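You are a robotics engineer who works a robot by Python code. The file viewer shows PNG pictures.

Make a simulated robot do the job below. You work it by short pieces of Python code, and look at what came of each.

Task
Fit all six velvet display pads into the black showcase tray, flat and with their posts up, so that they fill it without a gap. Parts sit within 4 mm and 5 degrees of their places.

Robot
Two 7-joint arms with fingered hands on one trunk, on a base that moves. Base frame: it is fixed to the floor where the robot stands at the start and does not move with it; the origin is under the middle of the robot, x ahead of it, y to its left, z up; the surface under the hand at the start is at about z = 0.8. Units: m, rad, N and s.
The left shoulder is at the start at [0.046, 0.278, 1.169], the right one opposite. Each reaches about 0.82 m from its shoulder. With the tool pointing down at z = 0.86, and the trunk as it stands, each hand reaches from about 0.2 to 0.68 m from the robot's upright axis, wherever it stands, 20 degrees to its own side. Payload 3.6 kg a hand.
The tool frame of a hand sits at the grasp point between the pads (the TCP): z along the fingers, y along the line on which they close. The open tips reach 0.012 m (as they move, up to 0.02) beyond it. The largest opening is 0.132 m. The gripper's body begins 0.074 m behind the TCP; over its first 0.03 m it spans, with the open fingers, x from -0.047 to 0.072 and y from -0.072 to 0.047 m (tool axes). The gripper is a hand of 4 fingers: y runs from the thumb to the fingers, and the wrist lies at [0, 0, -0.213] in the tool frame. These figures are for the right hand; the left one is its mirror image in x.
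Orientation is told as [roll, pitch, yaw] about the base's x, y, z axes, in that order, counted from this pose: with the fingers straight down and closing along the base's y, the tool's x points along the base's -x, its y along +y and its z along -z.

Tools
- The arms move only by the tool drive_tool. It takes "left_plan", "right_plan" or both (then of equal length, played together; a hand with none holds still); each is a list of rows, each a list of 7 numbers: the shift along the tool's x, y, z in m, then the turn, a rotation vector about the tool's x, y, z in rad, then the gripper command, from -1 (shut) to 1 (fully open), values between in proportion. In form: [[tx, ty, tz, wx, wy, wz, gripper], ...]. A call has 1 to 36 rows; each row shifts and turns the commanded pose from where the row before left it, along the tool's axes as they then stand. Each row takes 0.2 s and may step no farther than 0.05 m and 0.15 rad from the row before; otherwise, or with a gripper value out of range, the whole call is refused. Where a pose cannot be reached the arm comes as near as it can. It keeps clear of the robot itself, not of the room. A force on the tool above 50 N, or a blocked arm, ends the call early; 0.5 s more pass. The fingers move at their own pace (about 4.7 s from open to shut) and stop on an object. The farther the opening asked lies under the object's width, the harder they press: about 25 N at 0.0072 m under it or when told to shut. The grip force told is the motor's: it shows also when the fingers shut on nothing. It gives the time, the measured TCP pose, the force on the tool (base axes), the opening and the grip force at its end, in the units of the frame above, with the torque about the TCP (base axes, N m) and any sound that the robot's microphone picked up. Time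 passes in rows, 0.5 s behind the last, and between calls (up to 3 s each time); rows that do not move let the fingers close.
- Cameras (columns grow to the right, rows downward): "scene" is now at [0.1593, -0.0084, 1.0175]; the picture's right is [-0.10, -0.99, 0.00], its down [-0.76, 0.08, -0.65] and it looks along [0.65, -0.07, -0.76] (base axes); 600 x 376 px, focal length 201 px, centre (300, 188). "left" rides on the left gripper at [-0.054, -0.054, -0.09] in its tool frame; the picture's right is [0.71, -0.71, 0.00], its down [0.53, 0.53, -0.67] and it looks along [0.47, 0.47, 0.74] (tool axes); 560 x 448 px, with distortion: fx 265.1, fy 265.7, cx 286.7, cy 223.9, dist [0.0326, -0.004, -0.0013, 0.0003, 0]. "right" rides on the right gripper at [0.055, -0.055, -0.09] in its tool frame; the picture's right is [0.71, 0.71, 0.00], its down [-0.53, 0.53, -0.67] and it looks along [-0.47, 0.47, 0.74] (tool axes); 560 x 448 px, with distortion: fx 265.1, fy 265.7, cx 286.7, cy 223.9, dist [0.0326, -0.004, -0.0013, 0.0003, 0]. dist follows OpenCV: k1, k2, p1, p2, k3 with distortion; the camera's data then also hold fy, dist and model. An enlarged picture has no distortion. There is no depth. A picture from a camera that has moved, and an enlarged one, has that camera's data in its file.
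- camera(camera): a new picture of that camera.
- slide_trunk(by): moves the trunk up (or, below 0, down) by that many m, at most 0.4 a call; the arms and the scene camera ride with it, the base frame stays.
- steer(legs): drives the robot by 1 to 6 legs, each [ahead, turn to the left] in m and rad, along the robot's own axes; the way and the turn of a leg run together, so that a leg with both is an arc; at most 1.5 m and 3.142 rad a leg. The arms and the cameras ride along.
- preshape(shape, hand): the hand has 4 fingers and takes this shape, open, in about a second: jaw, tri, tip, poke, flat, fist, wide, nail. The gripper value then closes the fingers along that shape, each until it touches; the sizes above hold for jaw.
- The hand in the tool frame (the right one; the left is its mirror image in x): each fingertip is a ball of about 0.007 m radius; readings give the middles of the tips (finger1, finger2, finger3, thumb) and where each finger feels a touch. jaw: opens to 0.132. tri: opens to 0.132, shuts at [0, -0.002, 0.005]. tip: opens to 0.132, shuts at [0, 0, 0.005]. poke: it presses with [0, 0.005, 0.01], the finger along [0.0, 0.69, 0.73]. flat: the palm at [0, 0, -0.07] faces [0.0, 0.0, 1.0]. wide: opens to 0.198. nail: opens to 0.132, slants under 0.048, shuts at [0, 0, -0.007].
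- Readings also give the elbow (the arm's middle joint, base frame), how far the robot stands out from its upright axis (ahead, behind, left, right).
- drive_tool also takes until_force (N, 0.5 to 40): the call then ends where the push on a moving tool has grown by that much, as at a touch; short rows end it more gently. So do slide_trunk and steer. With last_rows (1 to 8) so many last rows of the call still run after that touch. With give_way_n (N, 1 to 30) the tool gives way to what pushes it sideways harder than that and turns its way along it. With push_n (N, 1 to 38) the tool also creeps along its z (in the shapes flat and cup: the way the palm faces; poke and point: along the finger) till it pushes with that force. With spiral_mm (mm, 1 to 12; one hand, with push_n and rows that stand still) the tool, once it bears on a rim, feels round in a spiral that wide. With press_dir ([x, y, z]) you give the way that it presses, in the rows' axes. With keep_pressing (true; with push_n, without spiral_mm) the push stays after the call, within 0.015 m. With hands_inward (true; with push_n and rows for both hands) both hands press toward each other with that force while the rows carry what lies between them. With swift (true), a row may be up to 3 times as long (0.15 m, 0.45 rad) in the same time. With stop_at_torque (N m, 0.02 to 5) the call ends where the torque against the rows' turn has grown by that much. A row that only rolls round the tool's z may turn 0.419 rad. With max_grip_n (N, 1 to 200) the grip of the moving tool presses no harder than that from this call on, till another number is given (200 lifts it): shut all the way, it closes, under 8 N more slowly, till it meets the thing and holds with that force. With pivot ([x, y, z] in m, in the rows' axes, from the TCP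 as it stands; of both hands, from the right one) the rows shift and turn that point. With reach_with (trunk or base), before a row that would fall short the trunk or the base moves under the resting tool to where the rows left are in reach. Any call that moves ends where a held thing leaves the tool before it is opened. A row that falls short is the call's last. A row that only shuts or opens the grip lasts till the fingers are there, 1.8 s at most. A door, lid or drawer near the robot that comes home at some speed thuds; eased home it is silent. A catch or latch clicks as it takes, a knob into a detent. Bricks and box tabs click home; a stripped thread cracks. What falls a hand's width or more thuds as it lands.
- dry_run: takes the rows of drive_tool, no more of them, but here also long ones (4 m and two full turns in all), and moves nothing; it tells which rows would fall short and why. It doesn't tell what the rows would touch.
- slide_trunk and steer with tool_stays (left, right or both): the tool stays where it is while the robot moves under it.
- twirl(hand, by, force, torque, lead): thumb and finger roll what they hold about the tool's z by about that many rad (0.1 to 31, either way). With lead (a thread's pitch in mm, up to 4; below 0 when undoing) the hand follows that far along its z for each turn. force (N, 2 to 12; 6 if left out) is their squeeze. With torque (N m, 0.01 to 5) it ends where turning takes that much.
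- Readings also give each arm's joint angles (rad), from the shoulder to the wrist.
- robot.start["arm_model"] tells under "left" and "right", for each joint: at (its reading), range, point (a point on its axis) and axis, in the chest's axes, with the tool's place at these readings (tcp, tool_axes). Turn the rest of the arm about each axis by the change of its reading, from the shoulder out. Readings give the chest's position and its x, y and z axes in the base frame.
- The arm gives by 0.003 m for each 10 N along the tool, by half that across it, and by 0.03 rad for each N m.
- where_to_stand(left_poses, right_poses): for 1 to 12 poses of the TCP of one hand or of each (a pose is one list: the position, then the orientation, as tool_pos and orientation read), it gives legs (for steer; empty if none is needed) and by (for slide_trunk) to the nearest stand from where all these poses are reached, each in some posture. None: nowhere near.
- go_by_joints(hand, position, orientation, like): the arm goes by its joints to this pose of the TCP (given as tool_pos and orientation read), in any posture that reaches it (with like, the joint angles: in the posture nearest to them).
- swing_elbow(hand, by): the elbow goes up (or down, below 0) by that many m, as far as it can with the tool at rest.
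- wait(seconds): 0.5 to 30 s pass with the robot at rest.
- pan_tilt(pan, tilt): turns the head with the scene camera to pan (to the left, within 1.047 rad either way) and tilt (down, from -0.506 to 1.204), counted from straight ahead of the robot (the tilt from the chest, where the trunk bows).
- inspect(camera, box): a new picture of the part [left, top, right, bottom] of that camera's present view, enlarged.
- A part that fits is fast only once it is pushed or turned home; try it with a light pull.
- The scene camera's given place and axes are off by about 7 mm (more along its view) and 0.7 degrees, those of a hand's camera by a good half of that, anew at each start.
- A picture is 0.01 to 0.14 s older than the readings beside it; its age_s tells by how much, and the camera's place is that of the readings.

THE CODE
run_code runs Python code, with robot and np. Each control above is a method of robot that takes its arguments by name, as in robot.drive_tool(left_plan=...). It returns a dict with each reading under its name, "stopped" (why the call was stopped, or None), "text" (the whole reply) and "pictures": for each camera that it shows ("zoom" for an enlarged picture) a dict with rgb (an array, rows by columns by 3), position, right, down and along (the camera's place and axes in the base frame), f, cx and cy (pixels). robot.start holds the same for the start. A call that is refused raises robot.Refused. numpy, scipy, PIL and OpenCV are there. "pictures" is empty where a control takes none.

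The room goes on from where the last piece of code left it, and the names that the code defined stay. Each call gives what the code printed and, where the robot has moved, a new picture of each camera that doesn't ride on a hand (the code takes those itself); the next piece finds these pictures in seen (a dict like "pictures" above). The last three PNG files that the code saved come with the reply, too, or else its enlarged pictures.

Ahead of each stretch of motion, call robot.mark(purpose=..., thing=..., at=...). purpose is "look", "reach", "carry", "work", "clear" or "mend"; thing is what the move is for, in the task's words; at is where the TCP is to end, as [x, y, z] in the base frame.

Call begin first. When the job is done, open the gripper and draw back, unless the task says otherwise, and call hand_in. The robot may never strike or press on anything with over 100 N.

Request:
begin()

```text
The code runs in /workdir/runs/start0.
clock: 0.0
left_tool_pos: [0.26, 0.1299, 1.0101]
left_orientation: [0.0, 0.002, 0.0]
left_contact_force: [0.0, 0.3, -0.5]
left_wrist_torque: [0.01, 0.0, -0.02]
left_finger_gap: 0.1321
left_finger_force: 0.0
left_shape: jaw
left_fingertips: [[-0.0733, 0.0008, 0.0056], [0.0, 0.0732, 0.0045], [0.0727, -0.0001, 0.0051], [0.0, -0.0731, 0.0046]]
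left_joint angles: [1.389, 0.768, -0.955, 2.428, -1.405, 1.77, 0.368]
left_elbow: [0.33, 0.401, 1.1646]
right_tool_pos: [0.4081, -0.0936, 1.0642]
right_orientation: [0.0, -0.001, -0.001]
right_contact_force: [-0.3, -1.1, -0.4]
right_wrist_torque: [-0.02, -0.01, -0.02]
right_finger_gap: 0.1319
right_finger_force: 0.1
right_shape: jaw
right_fingertips: [[0.0724, 0.0001, 0.0054], [0.0005, 0.0719, 0.0049], [-0.0725, 0.0004, 0.0048], [-0.0005, -0.0731, 0.0051]]
right_joint angles: [1.417, 0.585, -0.799, 1.796, 1.585, -2.011, -0.106]
right_elbow: [0.3512, -0.3507, 1.1559]
trunk travel left (down, up): [-0.43, 0.246]
robot x, y, heading: [0.0006, 0.0006, -0.001]
stands out: [0.489, 0.258, 0.471, 0.416]
chest position: [0.0064, 0.0003, 1.1542]
chest axes: [[0.9996, 0.0, -0.0278], [0.0, 1.0, 0.0], [0.0278, 0.0, 0.9996]]
head pan, tilt: [-0.101, 0.862]
at 0 s; pictures: scene
```

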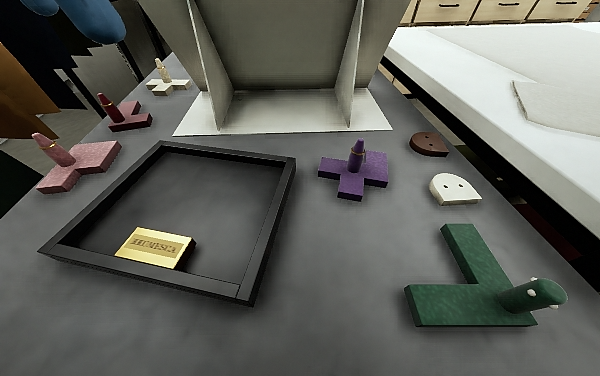

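```python
print(robot.start.keys())
p=robot.start['pictures']['scene']
print({k:v for k,v in p.items() if k!='rgb'})
from PIL import Image
def save(a,n,s=1):
    im=Image.fromarray(np.asarray(a).astype(np.uint8))
    if s!=1: im=im.resize((int(im.width*s),int(im.height*s)),Image.LANCZOS)
    im.save(n)
save(p['rgb'],'s0.png',2.5)
l=robot.camera(camera='left');r=robot.camera(camera='right')
save(l['pictures']['left']['rgb'],'l0.png',1.5);save(r['pictures']['right']['rgb'],'r0.png',1.5)
print(l['text']);print(r['text'])
print(robot.start['arm_model'])
```

```text
dict_keys(['stopped', 'text', 'clock', 'left_tool_pos', 'left_orientation', 'left_contact_force', 'left_wrist_torque', 'left_finger_gap', 'left_finger_force', 'left_shape', 'left_fingertips', 'left_joint angles', 'left_elbow', 'right_tool_pos', 'right_orientation', 'right_contact_force', 'right_wrist_torque', 'right_finger_gap', 'right_finger_force', 'right_shape', 'right_fingertips', 'right_joint angles', 'right_elbow', 'trunk travel left (down, up)', 'robot x, y, heading', 'stands out', 'chest position', 'chest axes', 'head pan, tilt', 'pictures', 'arm_model'])
{'position': array([ 0.1593, -0.0084,  1.0175]), 'right': array([-1.016e-01, -9.948e-01,  1.000e-04]), 'down': array([-0.756 ,  0.0772, -0.65  ]), 'along': array([ 0.6467, -0.0661, -0.7599]), 'f': 201.1, 'cx': 300.0, 'cy': 188.0, 'age_s': 0.023}
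taken
taken
{'left': {'at': [1.38946, 0.76794, -0.95452, 2.42758, -1.40499, 1.77046, 0.36844], 'range': [[-1.15192, 2.96706], [-0.40143, 2.56563], [-2.56563, 2.56563], [0.03491, 2.51327], [-2.86234, 2.86234], [-2.00713, 2.00713], [-3.00197, 3.00197]], 'point': [[0.0189, 0.2146, 0.0015], [0.0387, 0.2777, 0.0172], [0.1208, 0.3225, 0.0154], [0.3261, 0.4024, 0.0188], [0.3202, 0.3086, 0.0416], [0.25, 0.1296, 0.0785], [0.2515, 0.1296, 0.0236]], 'axis': [[0.0003, -0.9553, -0.2955], [0.1795, -0.2907, 0.9398], [-0.8779, -0.4784, 0.0197], [0.1101, -0.2418, -0.9641], [0.3583, 0.9144, -0.1884], [0.9326, -0.3601, 0.0256], [-0.0275, -0.0002, 0.9996]], 'slides': [False, False, False, False, False, False, False], 'tcp': [0.2559, 0.1296, -0.1343], 'tool_axes': [[-0.9996, -0.0001, -0.0275], [-0.0001, 1.0, 0.0002], [0.0275, 0.0002, -0.9996]]}, 'right': {'at': [1.41738, 0.58451, -0.79866, 1.79664, 1.58493, -2.0101, -0.10699], 'range': [[-1.15192, 2.96706], [-0.40143, 2.56563], [-2.56563, 2.56563], [0.03491, 2.51327], [-2.86234, 2.86234], [-2.00713, 2.00713], [-3.00197, 3.00197]], 'point': [[0.0189, -0.2146, 0.0015], [0.0387, -0.2776, 0.0178], [0.1275, -0.3067, 0.0125], [0.3436, -0.35, 0.0126], [0.3804, -0.2703, 0.0533], [0.397, -0.0941, 0.1371], [0.3985, -0.0941, 0.0821]], 'axis': [[-0.0003, -0.9553, 0.2955], [-0.152, -0.292, -0.9443], [0.9486, -0.3115, -0.0563], [-0.0849, -0.4216, 0.9028], [0.0849, 0.8997, 0.4281], [0.9939, -0.1071, 0.0279], [0.0281, 0.0002, -0.9996]], 'slides': [False, False, False, False, False, False, False], 'tcp': [0.403, -0.0941, -0.0757], 'tool_axes': [[-0.9996, 0.0002, -0.0281], [0.0002, 1.0, 0.0003], [0.0281, 0.0002, -0.9996]]}}
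at 0 s; pictures: s0.png, l0.png, r0.png
```

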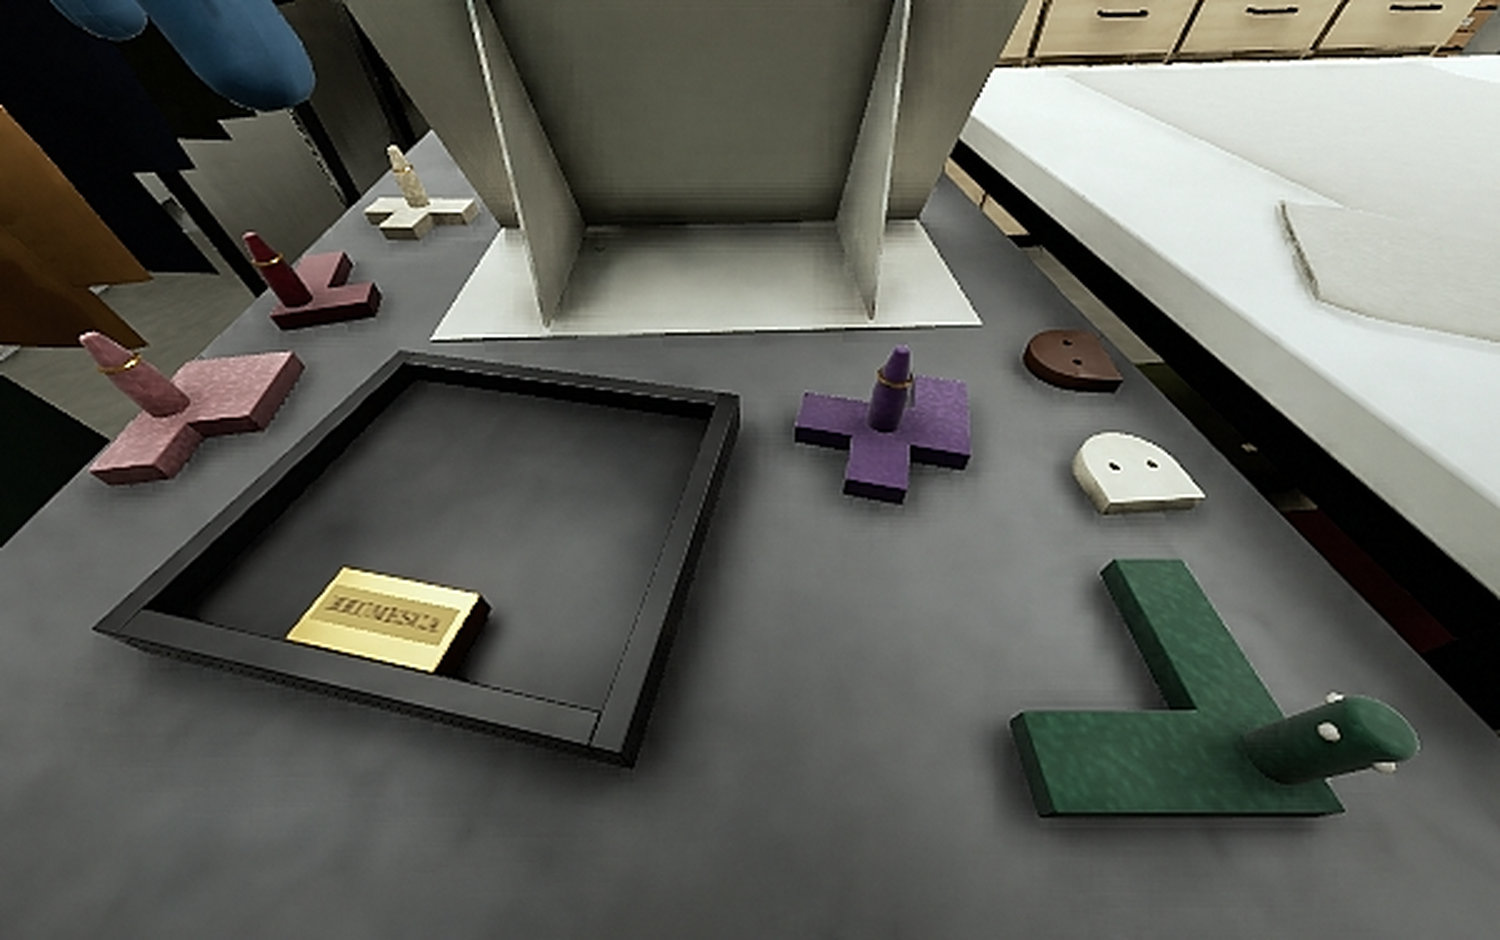

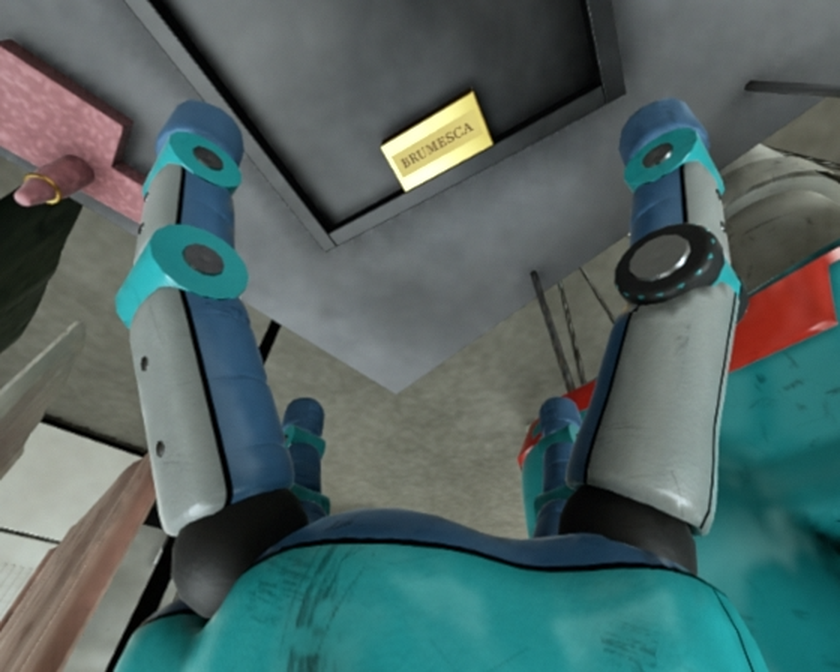

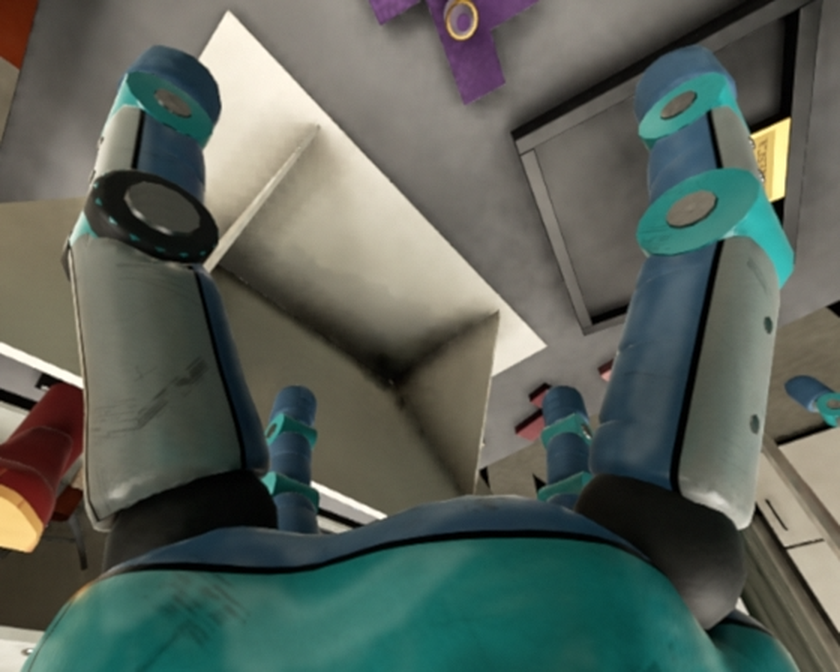

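```python
Z={}
def zoom(name,box,cam='scene',s=None):
    r=robot.inspect(camera=cam,box=box)
    p=r['pictures']['zoom'];Z[name]=p
    save(p['rgb'],name+'.png',s or max(1,1100/max(p['rgb'].shape[:2])))
    return p
for n,b in dict(za=[20,50,220,210],zb=[20,130,320,320],zc=[300,110,600,340]).items():
    p=zoom(n,b);print(p['rgb'].shape,{k:v for k,v in p.items() if k!='rgb'})
```

```text
(376, 600, 3) {'position': array([ 0.1593, -0.0084,  1.0175]), 'right': array([-1.016e-01, -9.948e-01,  1.000e-04]), 'down': array([-0.756 ,  0.0772, -0.65  ]), 'along': array([ 0.6467, -0.0661, -0.7599]), 'f': 472.5, 'cx': 705.0, 'cy': 324.3, 'age_s': 0.023}
(376, 600, 3) {'position': array([ 0.1593, -0.0084,  1.0175]), 'right': array([-1.016e-01, -9.948e-01,  1.000e-04]), 'down': array([-0.756 ,  0.0772, -0.65  ]), 'along': array([ 0.6467, -0.0661, -0.7599]), 'f': 397.9, 'cx': 557.3, 'cy': 114.8, 'age_s': 0.023}
(376, 600, 3) {'position': array([ 0.1593, -0.0084,  1.0175]), 'right': array([-1.016e-01, -9.948e-01,  1.000e-04]), 'down': array([-0.756 ,  0.0772, -0.65  ]), 'along': array([ 0.6467, -0.0661, -0.7599]), 'f': 328.7, 'cx': 109.6, 'cy': 127.5, 'age_s': 0.023}
at 0 s; pictures: za.png, zb.png, zc.png
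```

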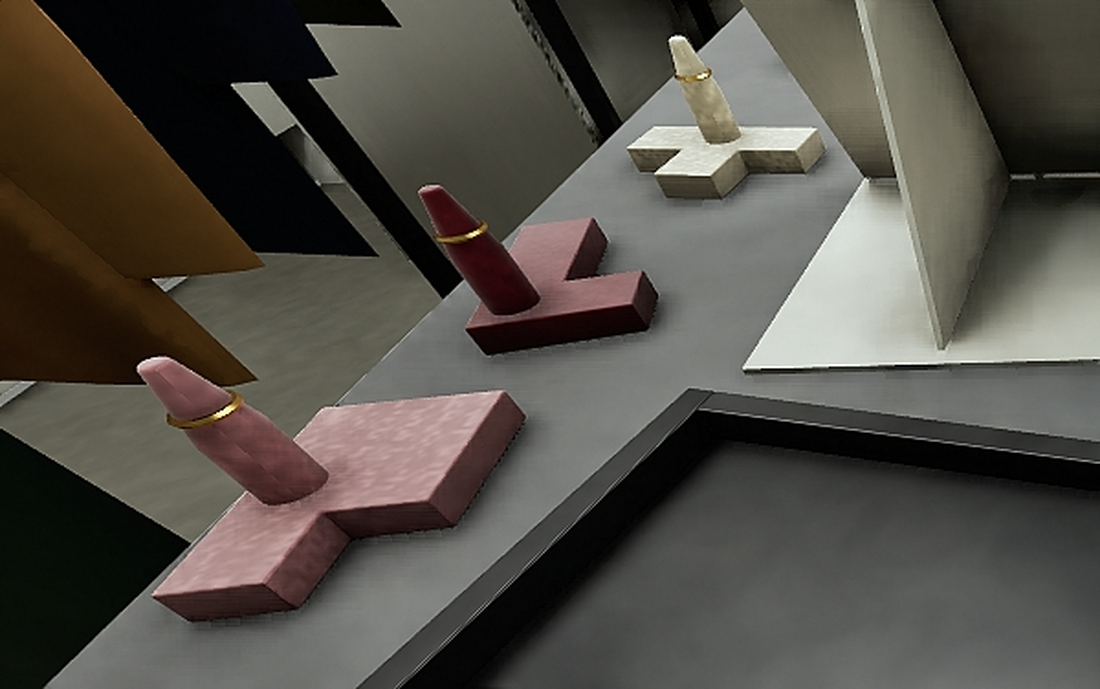

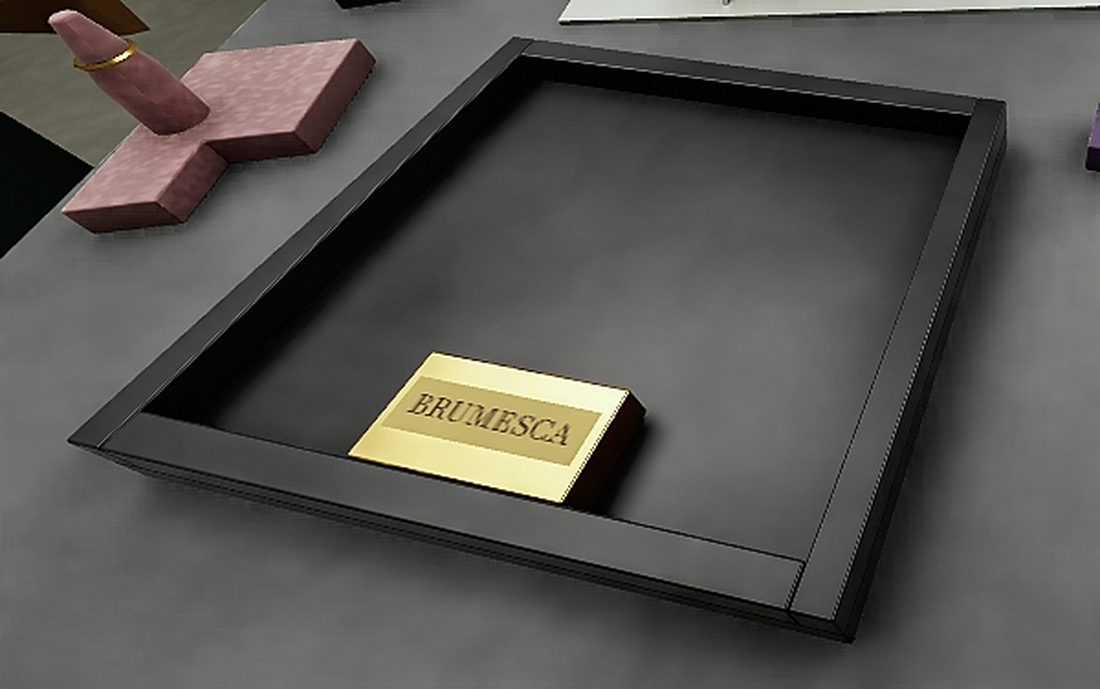

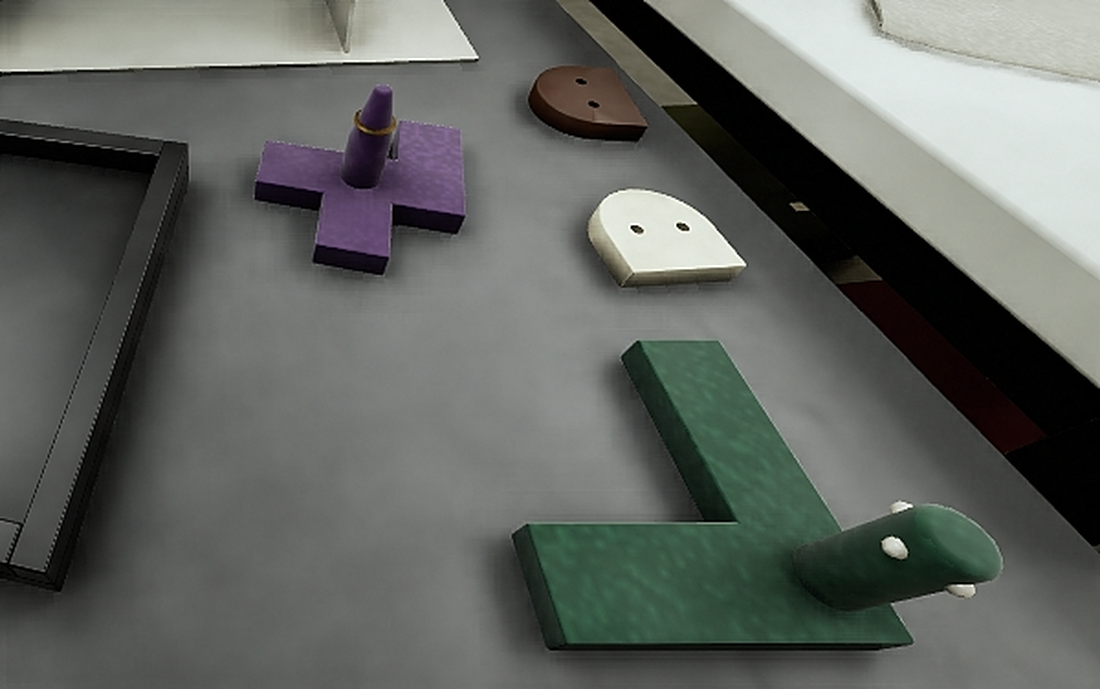

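```python
import cv2
def proj(p,P):
    P=np.asarray(P,float);d=P-p['position']
    R=np.array([p['right'],p['down'],p['along']])
    c=d@R.T
    x=c[...,0]/c[...,2];y=c[...,1]/c[...,2]
    fy=p.get('fy',p['f'])
    if p.get('dist') is not None:
        k1,k2,p1,p2,k3=p['dist'];r2=x*x+y*y;k=1+k1*r2+k2*r2**2+k3*r2**3
        x,y=x*k+2*p1*x*y+p2*(r2+2*x*x),y*k+p1*(r2+2*y*y)+2*p2*x*y
        bad=(r2>4)|(c[...,2]<=0)
    else: bad=c[...,2]<=0
    u=np.where(bad,-1e4,p['f']*x+p['cx']);v=np.where(bad,-1e4,fy*y+p['cy'])
    return np.stack([u,v],-1)
def ray(p,uv):
    uv=np.atleast_2d(np.asarray(uv,float));fy=p.get('fy',p['f'])
    if p.get('dist') is not None:
        K=np.array([[p['f'],0,p['cx']],[0,fy,p['cy']],[0,0,1]])
        n=cv2.undistortPoints(uv.reshape(-1,1,2),K,np.array(p['dist'],float)).reshape(-1,2)
    else: n=(uv-[p['cx'],p['cy']])/[p['f'],fy]
    return n[:,:1]*p['right']+n[:,1:]*p['down']+p['along']
def back(p,uv,z):
    d=ray(p,uv);t=(z-p['position'][2])/d[:,2:]
    return p['position']+t*d
def top(p,z,xr,yr,res=0.001,grid=0.05,off=-0.5):
    xs=np.arange(xr[1],xr[0],-res);ys=np.arange(yr[1],yr[0],-res)
    X,Y=np.meshgrid(xs,ys,indexing='ij')
    uv=(proj(p,np.stack([X,Y,np.full_like(X,z)],-1))+off).astype(np.float32)
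    im=cv2.remap(np.ascontiguousarray(p['rgb']).astype(np.uint8),uv[...,0],uv[...,1],cv2.INTER_CUBIC)
    if grid:
        ov=im.copy()
        for x in np.arange(np.ceil(xr[0]/grid),xr[1]/grid)*grid:
            r=int(round((xr[1]-x)/res));cv2.line(ov,(0,r),(im.shape[1],r),(0,255,255),1)
        for y in np.arange(np.ceil(yr[0]/grid),yr[1]/grid)*grid:
            c=int(round((yr[1]-y)/res));cv2.line(ov,(c,0),(c,im.shape[0]),(0,255,255),1)
        im=cv2.addWeighted(im,.75,ov,.25,0)
        for x in np.arange(np.ceil(xr[0]/grid),xr[1]/grid)*grid:
            r=int(round((xr[1]-x)/res));cv2.putText(im,'%.2f'%x,(2,r-2),0,.4,(255,255,0))
        for y in np.arange(np.ceil(yr[0]/grid),yr[1]/grid)*grid:
            c=int(round((yr[1]-y)/res));cv2.putText(im,'%.2f'%y,(c+2,12),0,.4,(255,255,0))
    return im
S0=robot.start['pictures']['scene'];L0=l['pictures']['left'];R0=r['pictures']['right']
print({k:v for k,v in L0.items() if k!='rgb'});print({k:v for k,v in R0.items() if k!='rgb'})
save(top(S0,0.812,(0.1,0.9),(-0.45,0.5),0.0008),'t0.png')
save(top(L0,0.812,(0.0,0.9),(-0.45,0.5),0.001),'t1.png')
save(top(R0,0.812,(0.0,0.9),(-0.45,0.5),0.001),'t2.png')
```

```text
{'position': array([0.3145, 0.0752, 1.1012]), 'right': array([-0.7074, -0.7068,  0.0017]), 'down': array([-0.5246,  0.5267,  0.6688]), 'along': array([-0.4736,  0.4724, -0.7434]), 'f': 265.1, 'cx': 286.7, 'cy': 223.9, 'fy': 265.7, 'dist': array([ 0.0326, -0.004 , -0.0013,  0.0003,  0.    ]), 'model': 'radial', 'age_s': 0.039}
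{'position': array([ 0.3532, -0.1483,  1.1535]), 'right': array([-0.7064,  0.7078,  0.001 ]), 'down': array([0.5277, 0.5257, 0.6672]), 'along': array([ 0.4717,  0.4718, -0.7448]), 'f': 265.1, 'cx': 286.7, 'cy': 223.9, 'fy': 265.7, 'dist': array([ 0.0326, -0.004 , -0.0013,  0.0003,  0.    ]), 'model': 'radial', 'age_s': 0.027}
at 0 s; pictures: t0.png, t1.png, t2.png
```

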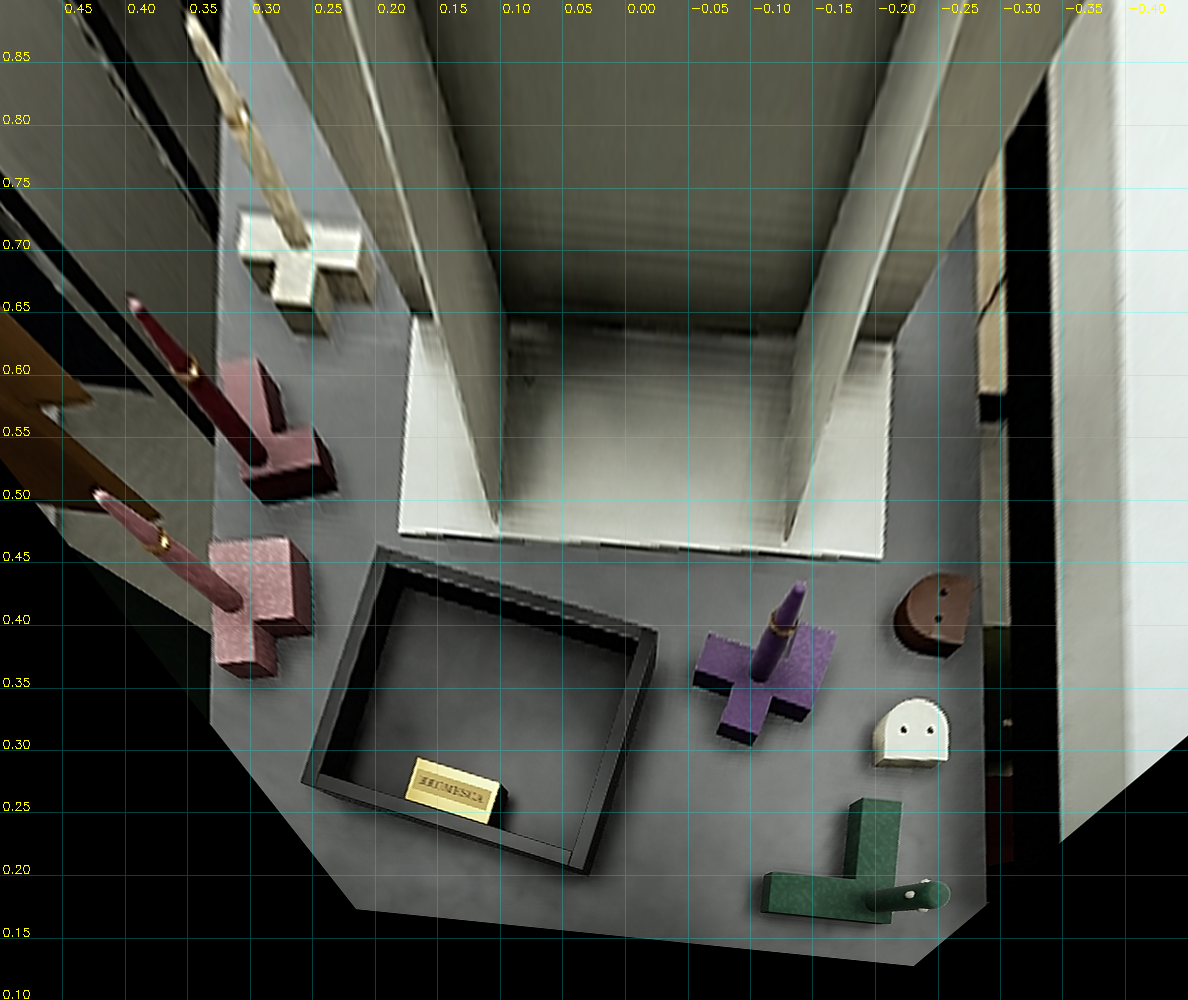

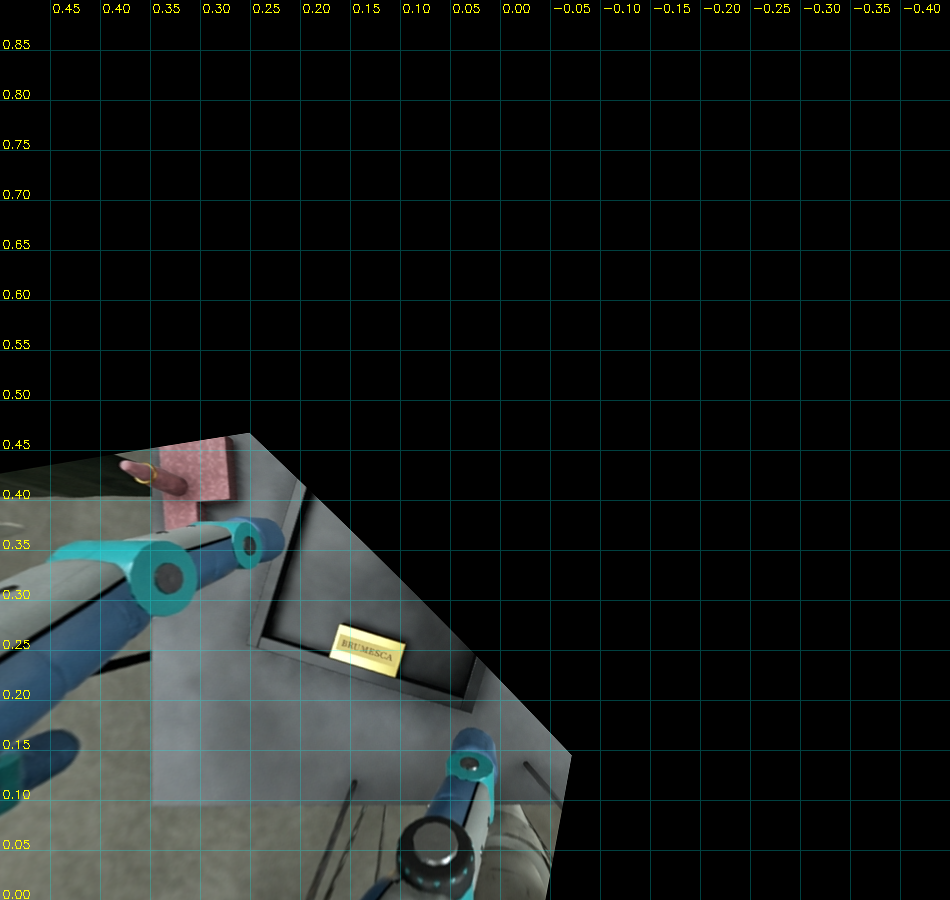

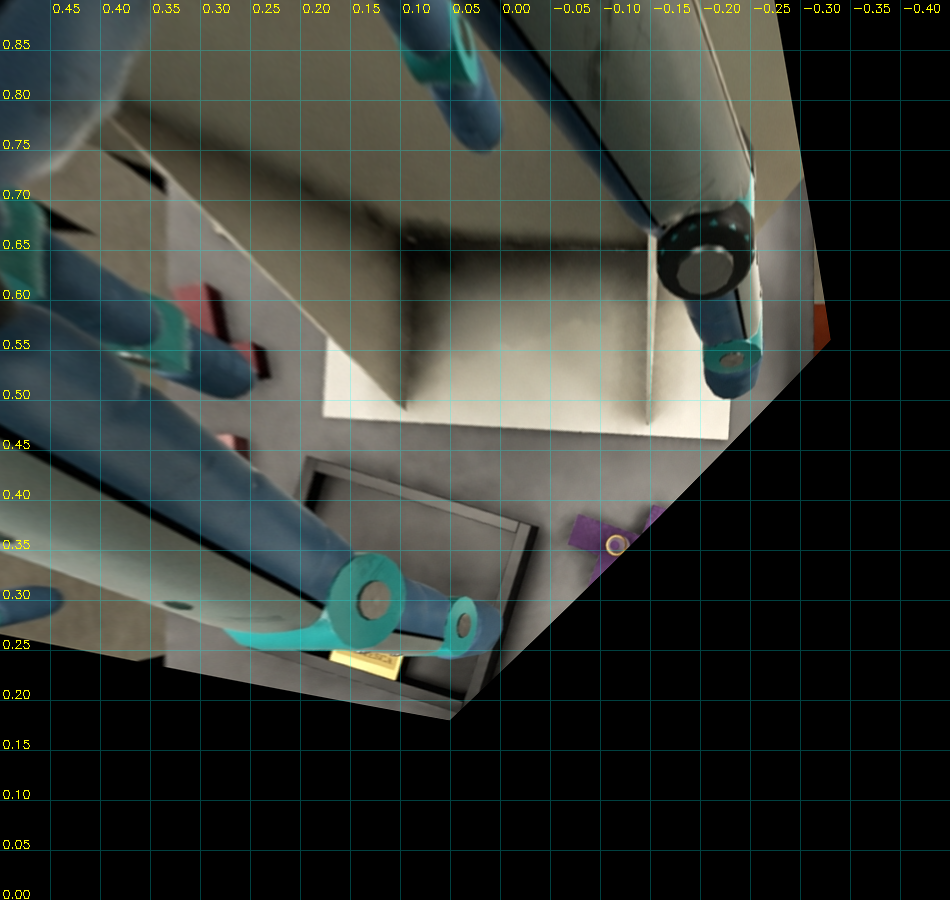

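```python
for uv in [(0,345),(80,385),(300,475),(370,507)]:
    d=ray(R0,np.array(uv)/1.5)[0];t=(0.65-R0['position'][0])/d[0];print(R0['position']+t*d)
p=zoom('za',[0,200,300,448],'right');p=zoom('zb',[260,150,560,448],'right');p=zoom('zc',[0,120,330,448],'left')
```

```text
[ 0.65       -0.21097814  0.97673899]
[ 0.65       -0.16756491  0.98122546]
[ 0.65       -0.00596419  0.98125982]
[0.65       0.0697113  0.98364715]
at 0 s; pictures: za.png, zb.png, zc.png
```

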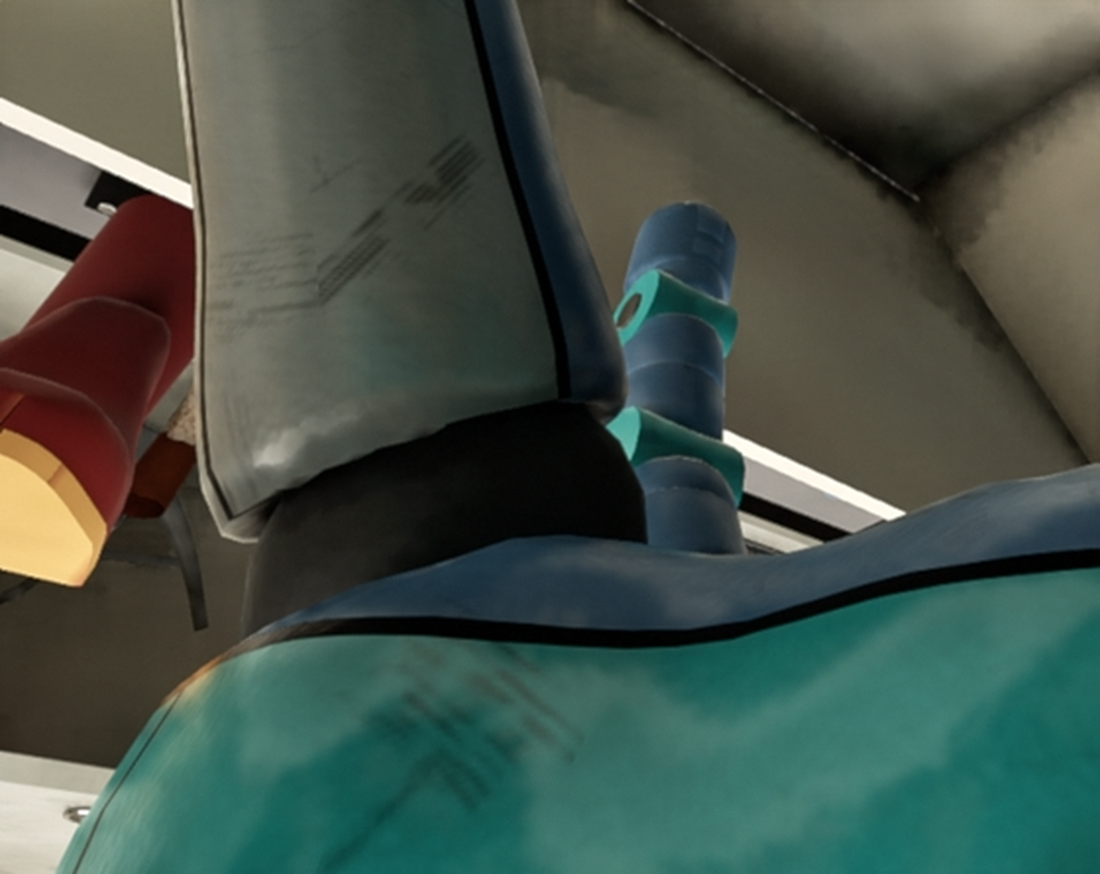

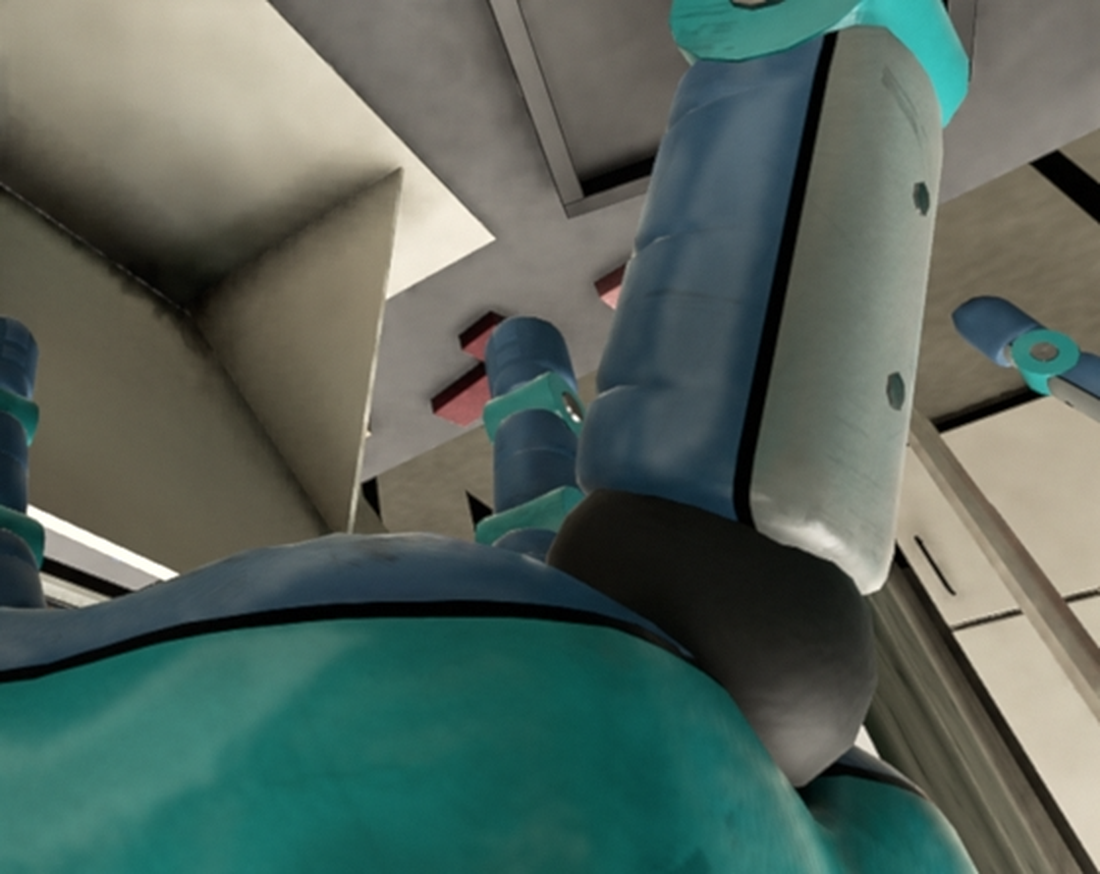

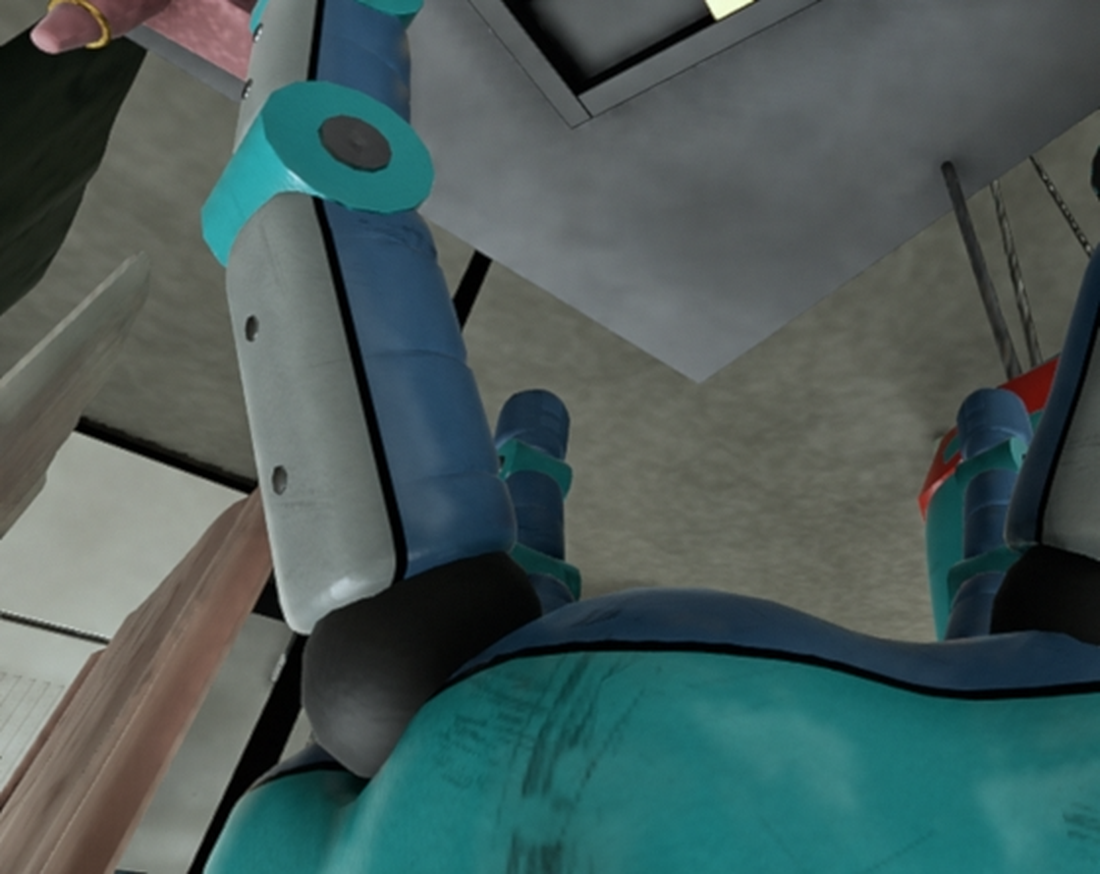

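```python
# keep sharp low-view tiles for stereo later
def tiles(boxes,tag,cam='scene'):
    for n,b in boxes.items():
        Z[tag+n]=robot.inspect(camera=cam,box=b)['pictures']['zoom']
tiles(dict(cream=[120,45,220,107],red=[80,80,180,142],pink=[22,125,132,200],purple=[305,135,405,205],green=[395,215,580,335],
 tfl=[130,125,230,187],tfr=[230,135,330,197],tnl=[25,215,125,277],tnr=[195,255,295,317],plate=[105,215,205,277]),'A_')
robot.mark(purpose='look',thing='the sixth velvet display pad',at=[0.26,0.13,1.25])
st=robot.slide_trunk(by=0.24)
print(st['text'])
S1=robot.camera(camera='scene')['pictures']['scene'];save(S1['rgb'],'s1.png',2.5)
print({k:v for k,v in S1.items() if k!='rgb'})
L1=robot.camera(camera='left')['pictures']['left'];R1=robot.camera(camera='right')['pictures']['right']
save(L1['rgb'],'l0.png',1.5);save(R1['rgb'],'r0.png',1.5)
```

```text
clock: 3.5
left_tool_pos: [0.2604, 0.1295, 1.2486]
left_orientation: [0.0, 0.004, 0.0]
left_contact_force: [-0.3, -0.1, -0.5]
left_wrist_torque: [0.01, -0.03, 0.0]
left_finger_gap: 0.1321
left_finger_force: 0.1
left_shape: jaw
left_fingertips: [[-0.0733, 0.0008, 0.0056], [0.0, 0.0732, 0.0045], [0.0727, -0.0001, 0.0051], [0.0, -0.0731, 0.0046]]
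left_joint angles: [1.342, 0.754, -0.944, 2.407, -1.421, 1.789, 0.344]
left_elbow: [0.3255, 0.4042, 1.3986]
right_tool_pos: [0.4083, -0.0944, 1.3039]
right_orientation: [0.0, 0.001, -0.001]
right_contact_force: [-0.3, 0.7, -0.1]
right_wrist_torque: [-0.01, 0.01, 0.0]
right_finger_gap: 0.1319
right_finger_force: 0.1
right_shape: jaw
right_fingertips: [[0.0724, 0.0001, 0.0054], [0.0005, 0.0719, 0.0049], [-0.0725, 0.0004, 0.0048], [-0.0005, -0.0731, 0.0051]]
right_joint angles: [1.398, 0.579, -0.815, 1.772, 1.58, -1.997, -0.133]
right_elbow: [0.3473, -0.3506, 1.4001]
trunk travel left (down, up): [-0.67, 0.006]
robot x, y, heading: [0.0006, 0.0006, -0.001]
stands out: [0.489, 0.258, 0.471, 0.417]
chest position: [0.0017, -0.0002, 1.3943]
chest axes: [[1.0, 0.0, -0.0005], [0.0, 1.0, 0.0], [0.0005, 0.0, 1.0]]
head pan, tilt: [-0.101, 0.862]
{'position': array([ 0.1587, -0.0084,  1.26  ]), 'right': array([-1.016e-01, -9.948e-01,  1.000e-04]), 'down': array([-0.7561,  0.0772, -0.6499]), 'along': array([ 0.6465, -0.0661, -0.76  ]), 'f': 201.1, 'cx': 300.0, 'cy': 188.0, 'age_s': 0.05}
at 3 s; pictures: scene, s1.png, l0.png, r0.png
```

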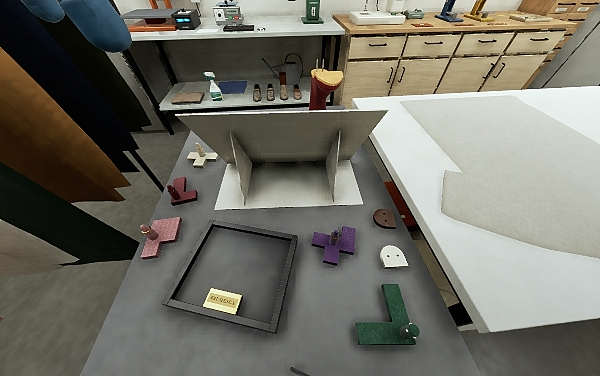

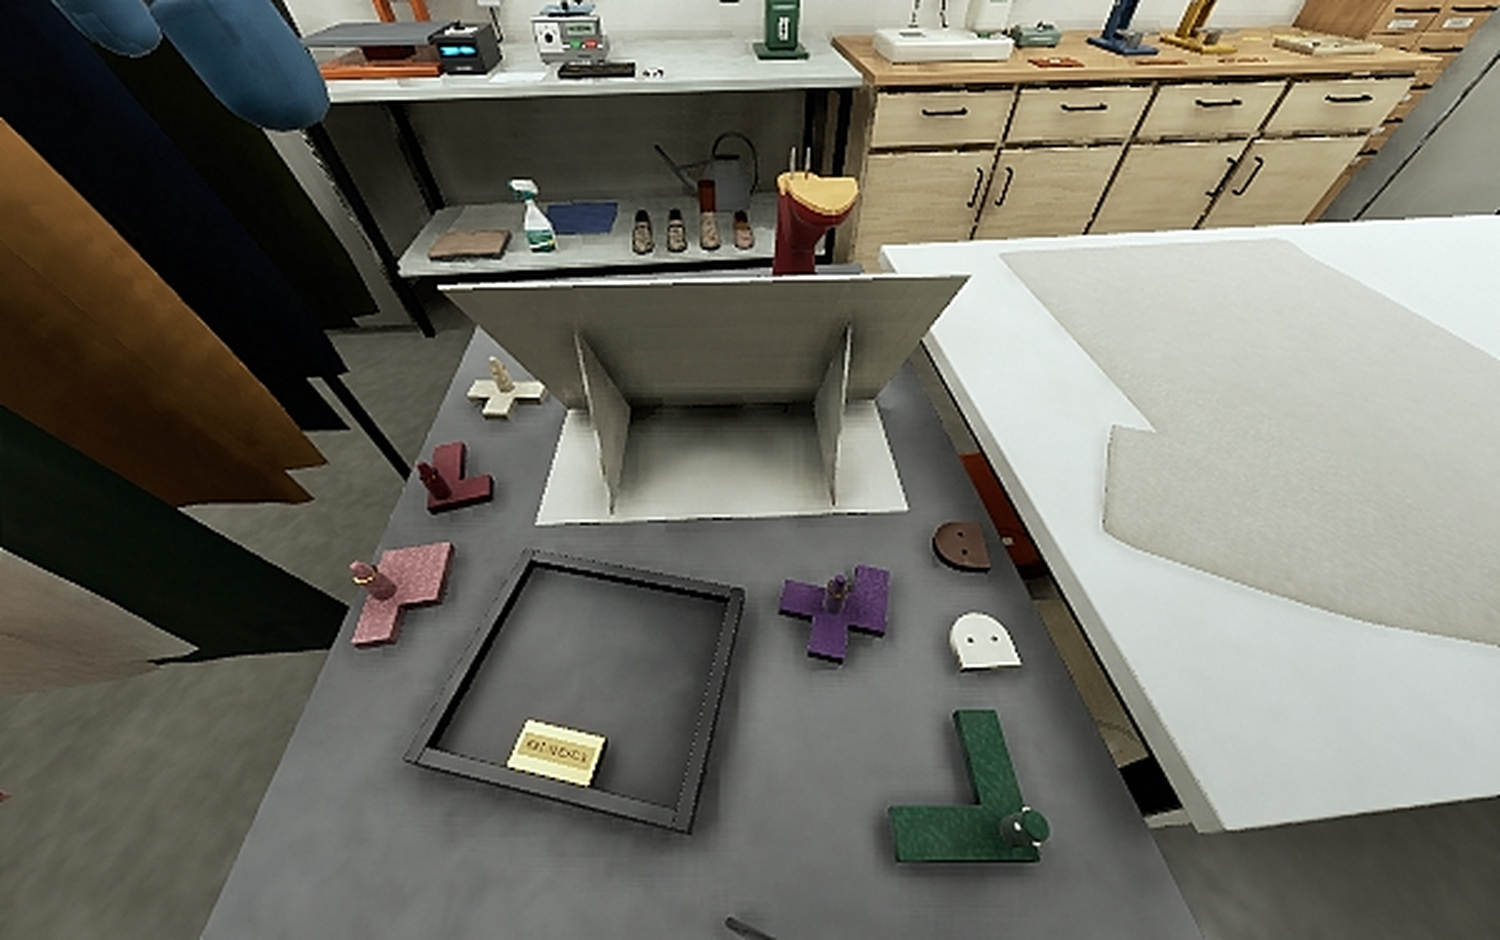

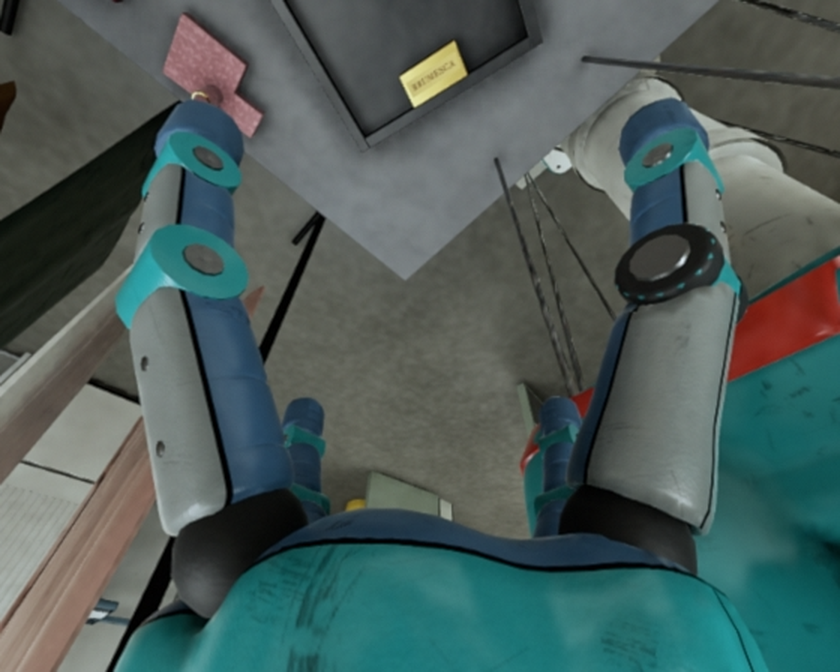

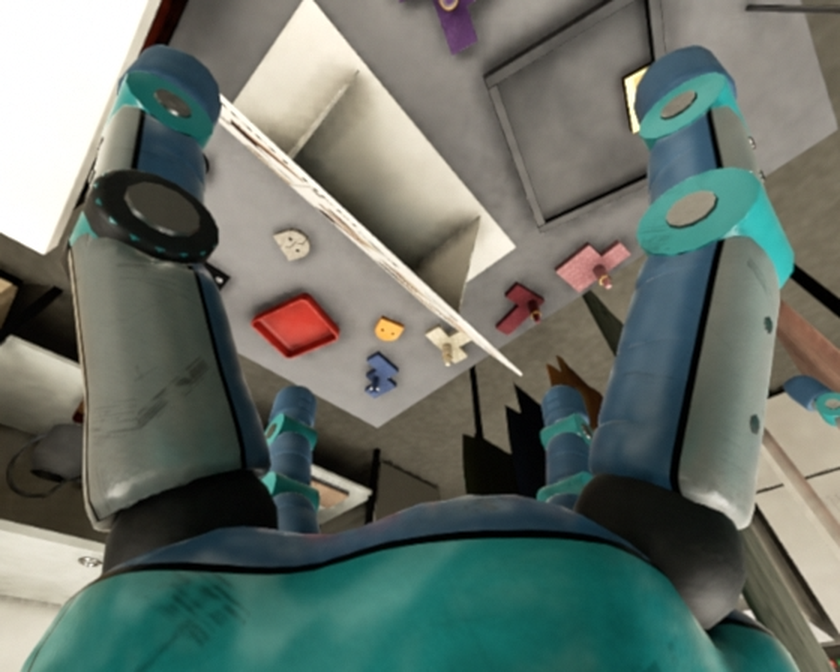

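```python
tiles(dict(cream=[150,125,250,187],red=[130,160,230,222],pink=[110,205,210,267],purple=[285,215,385,277],green=[335,278,455,353],
 tfl=[165,200,265,262],tfr=[235,210,335,272],tnl=[150,270,250,332],tnr=[215,280,315,342],tray=[140,210,340,340],sign=[165,90,400,220]),'B_')
tiles(dict(blue=[207,212,300,287],mid=[270,160,420,280],tray=[310,0,450,160],far=[130,100,350,300]),'RB_','right')
save(Z['RB_blue']['rgb'],'za.png',2)
save(Z['RB_far']['rgb'],'zb.png',2)
save(top(R1,0.805,(0.0,1.3),(-0.45,0.5),0.0012),'t2.png')
```

```text
at 3 s; pictures: za.png, zb.png, t2.png
```

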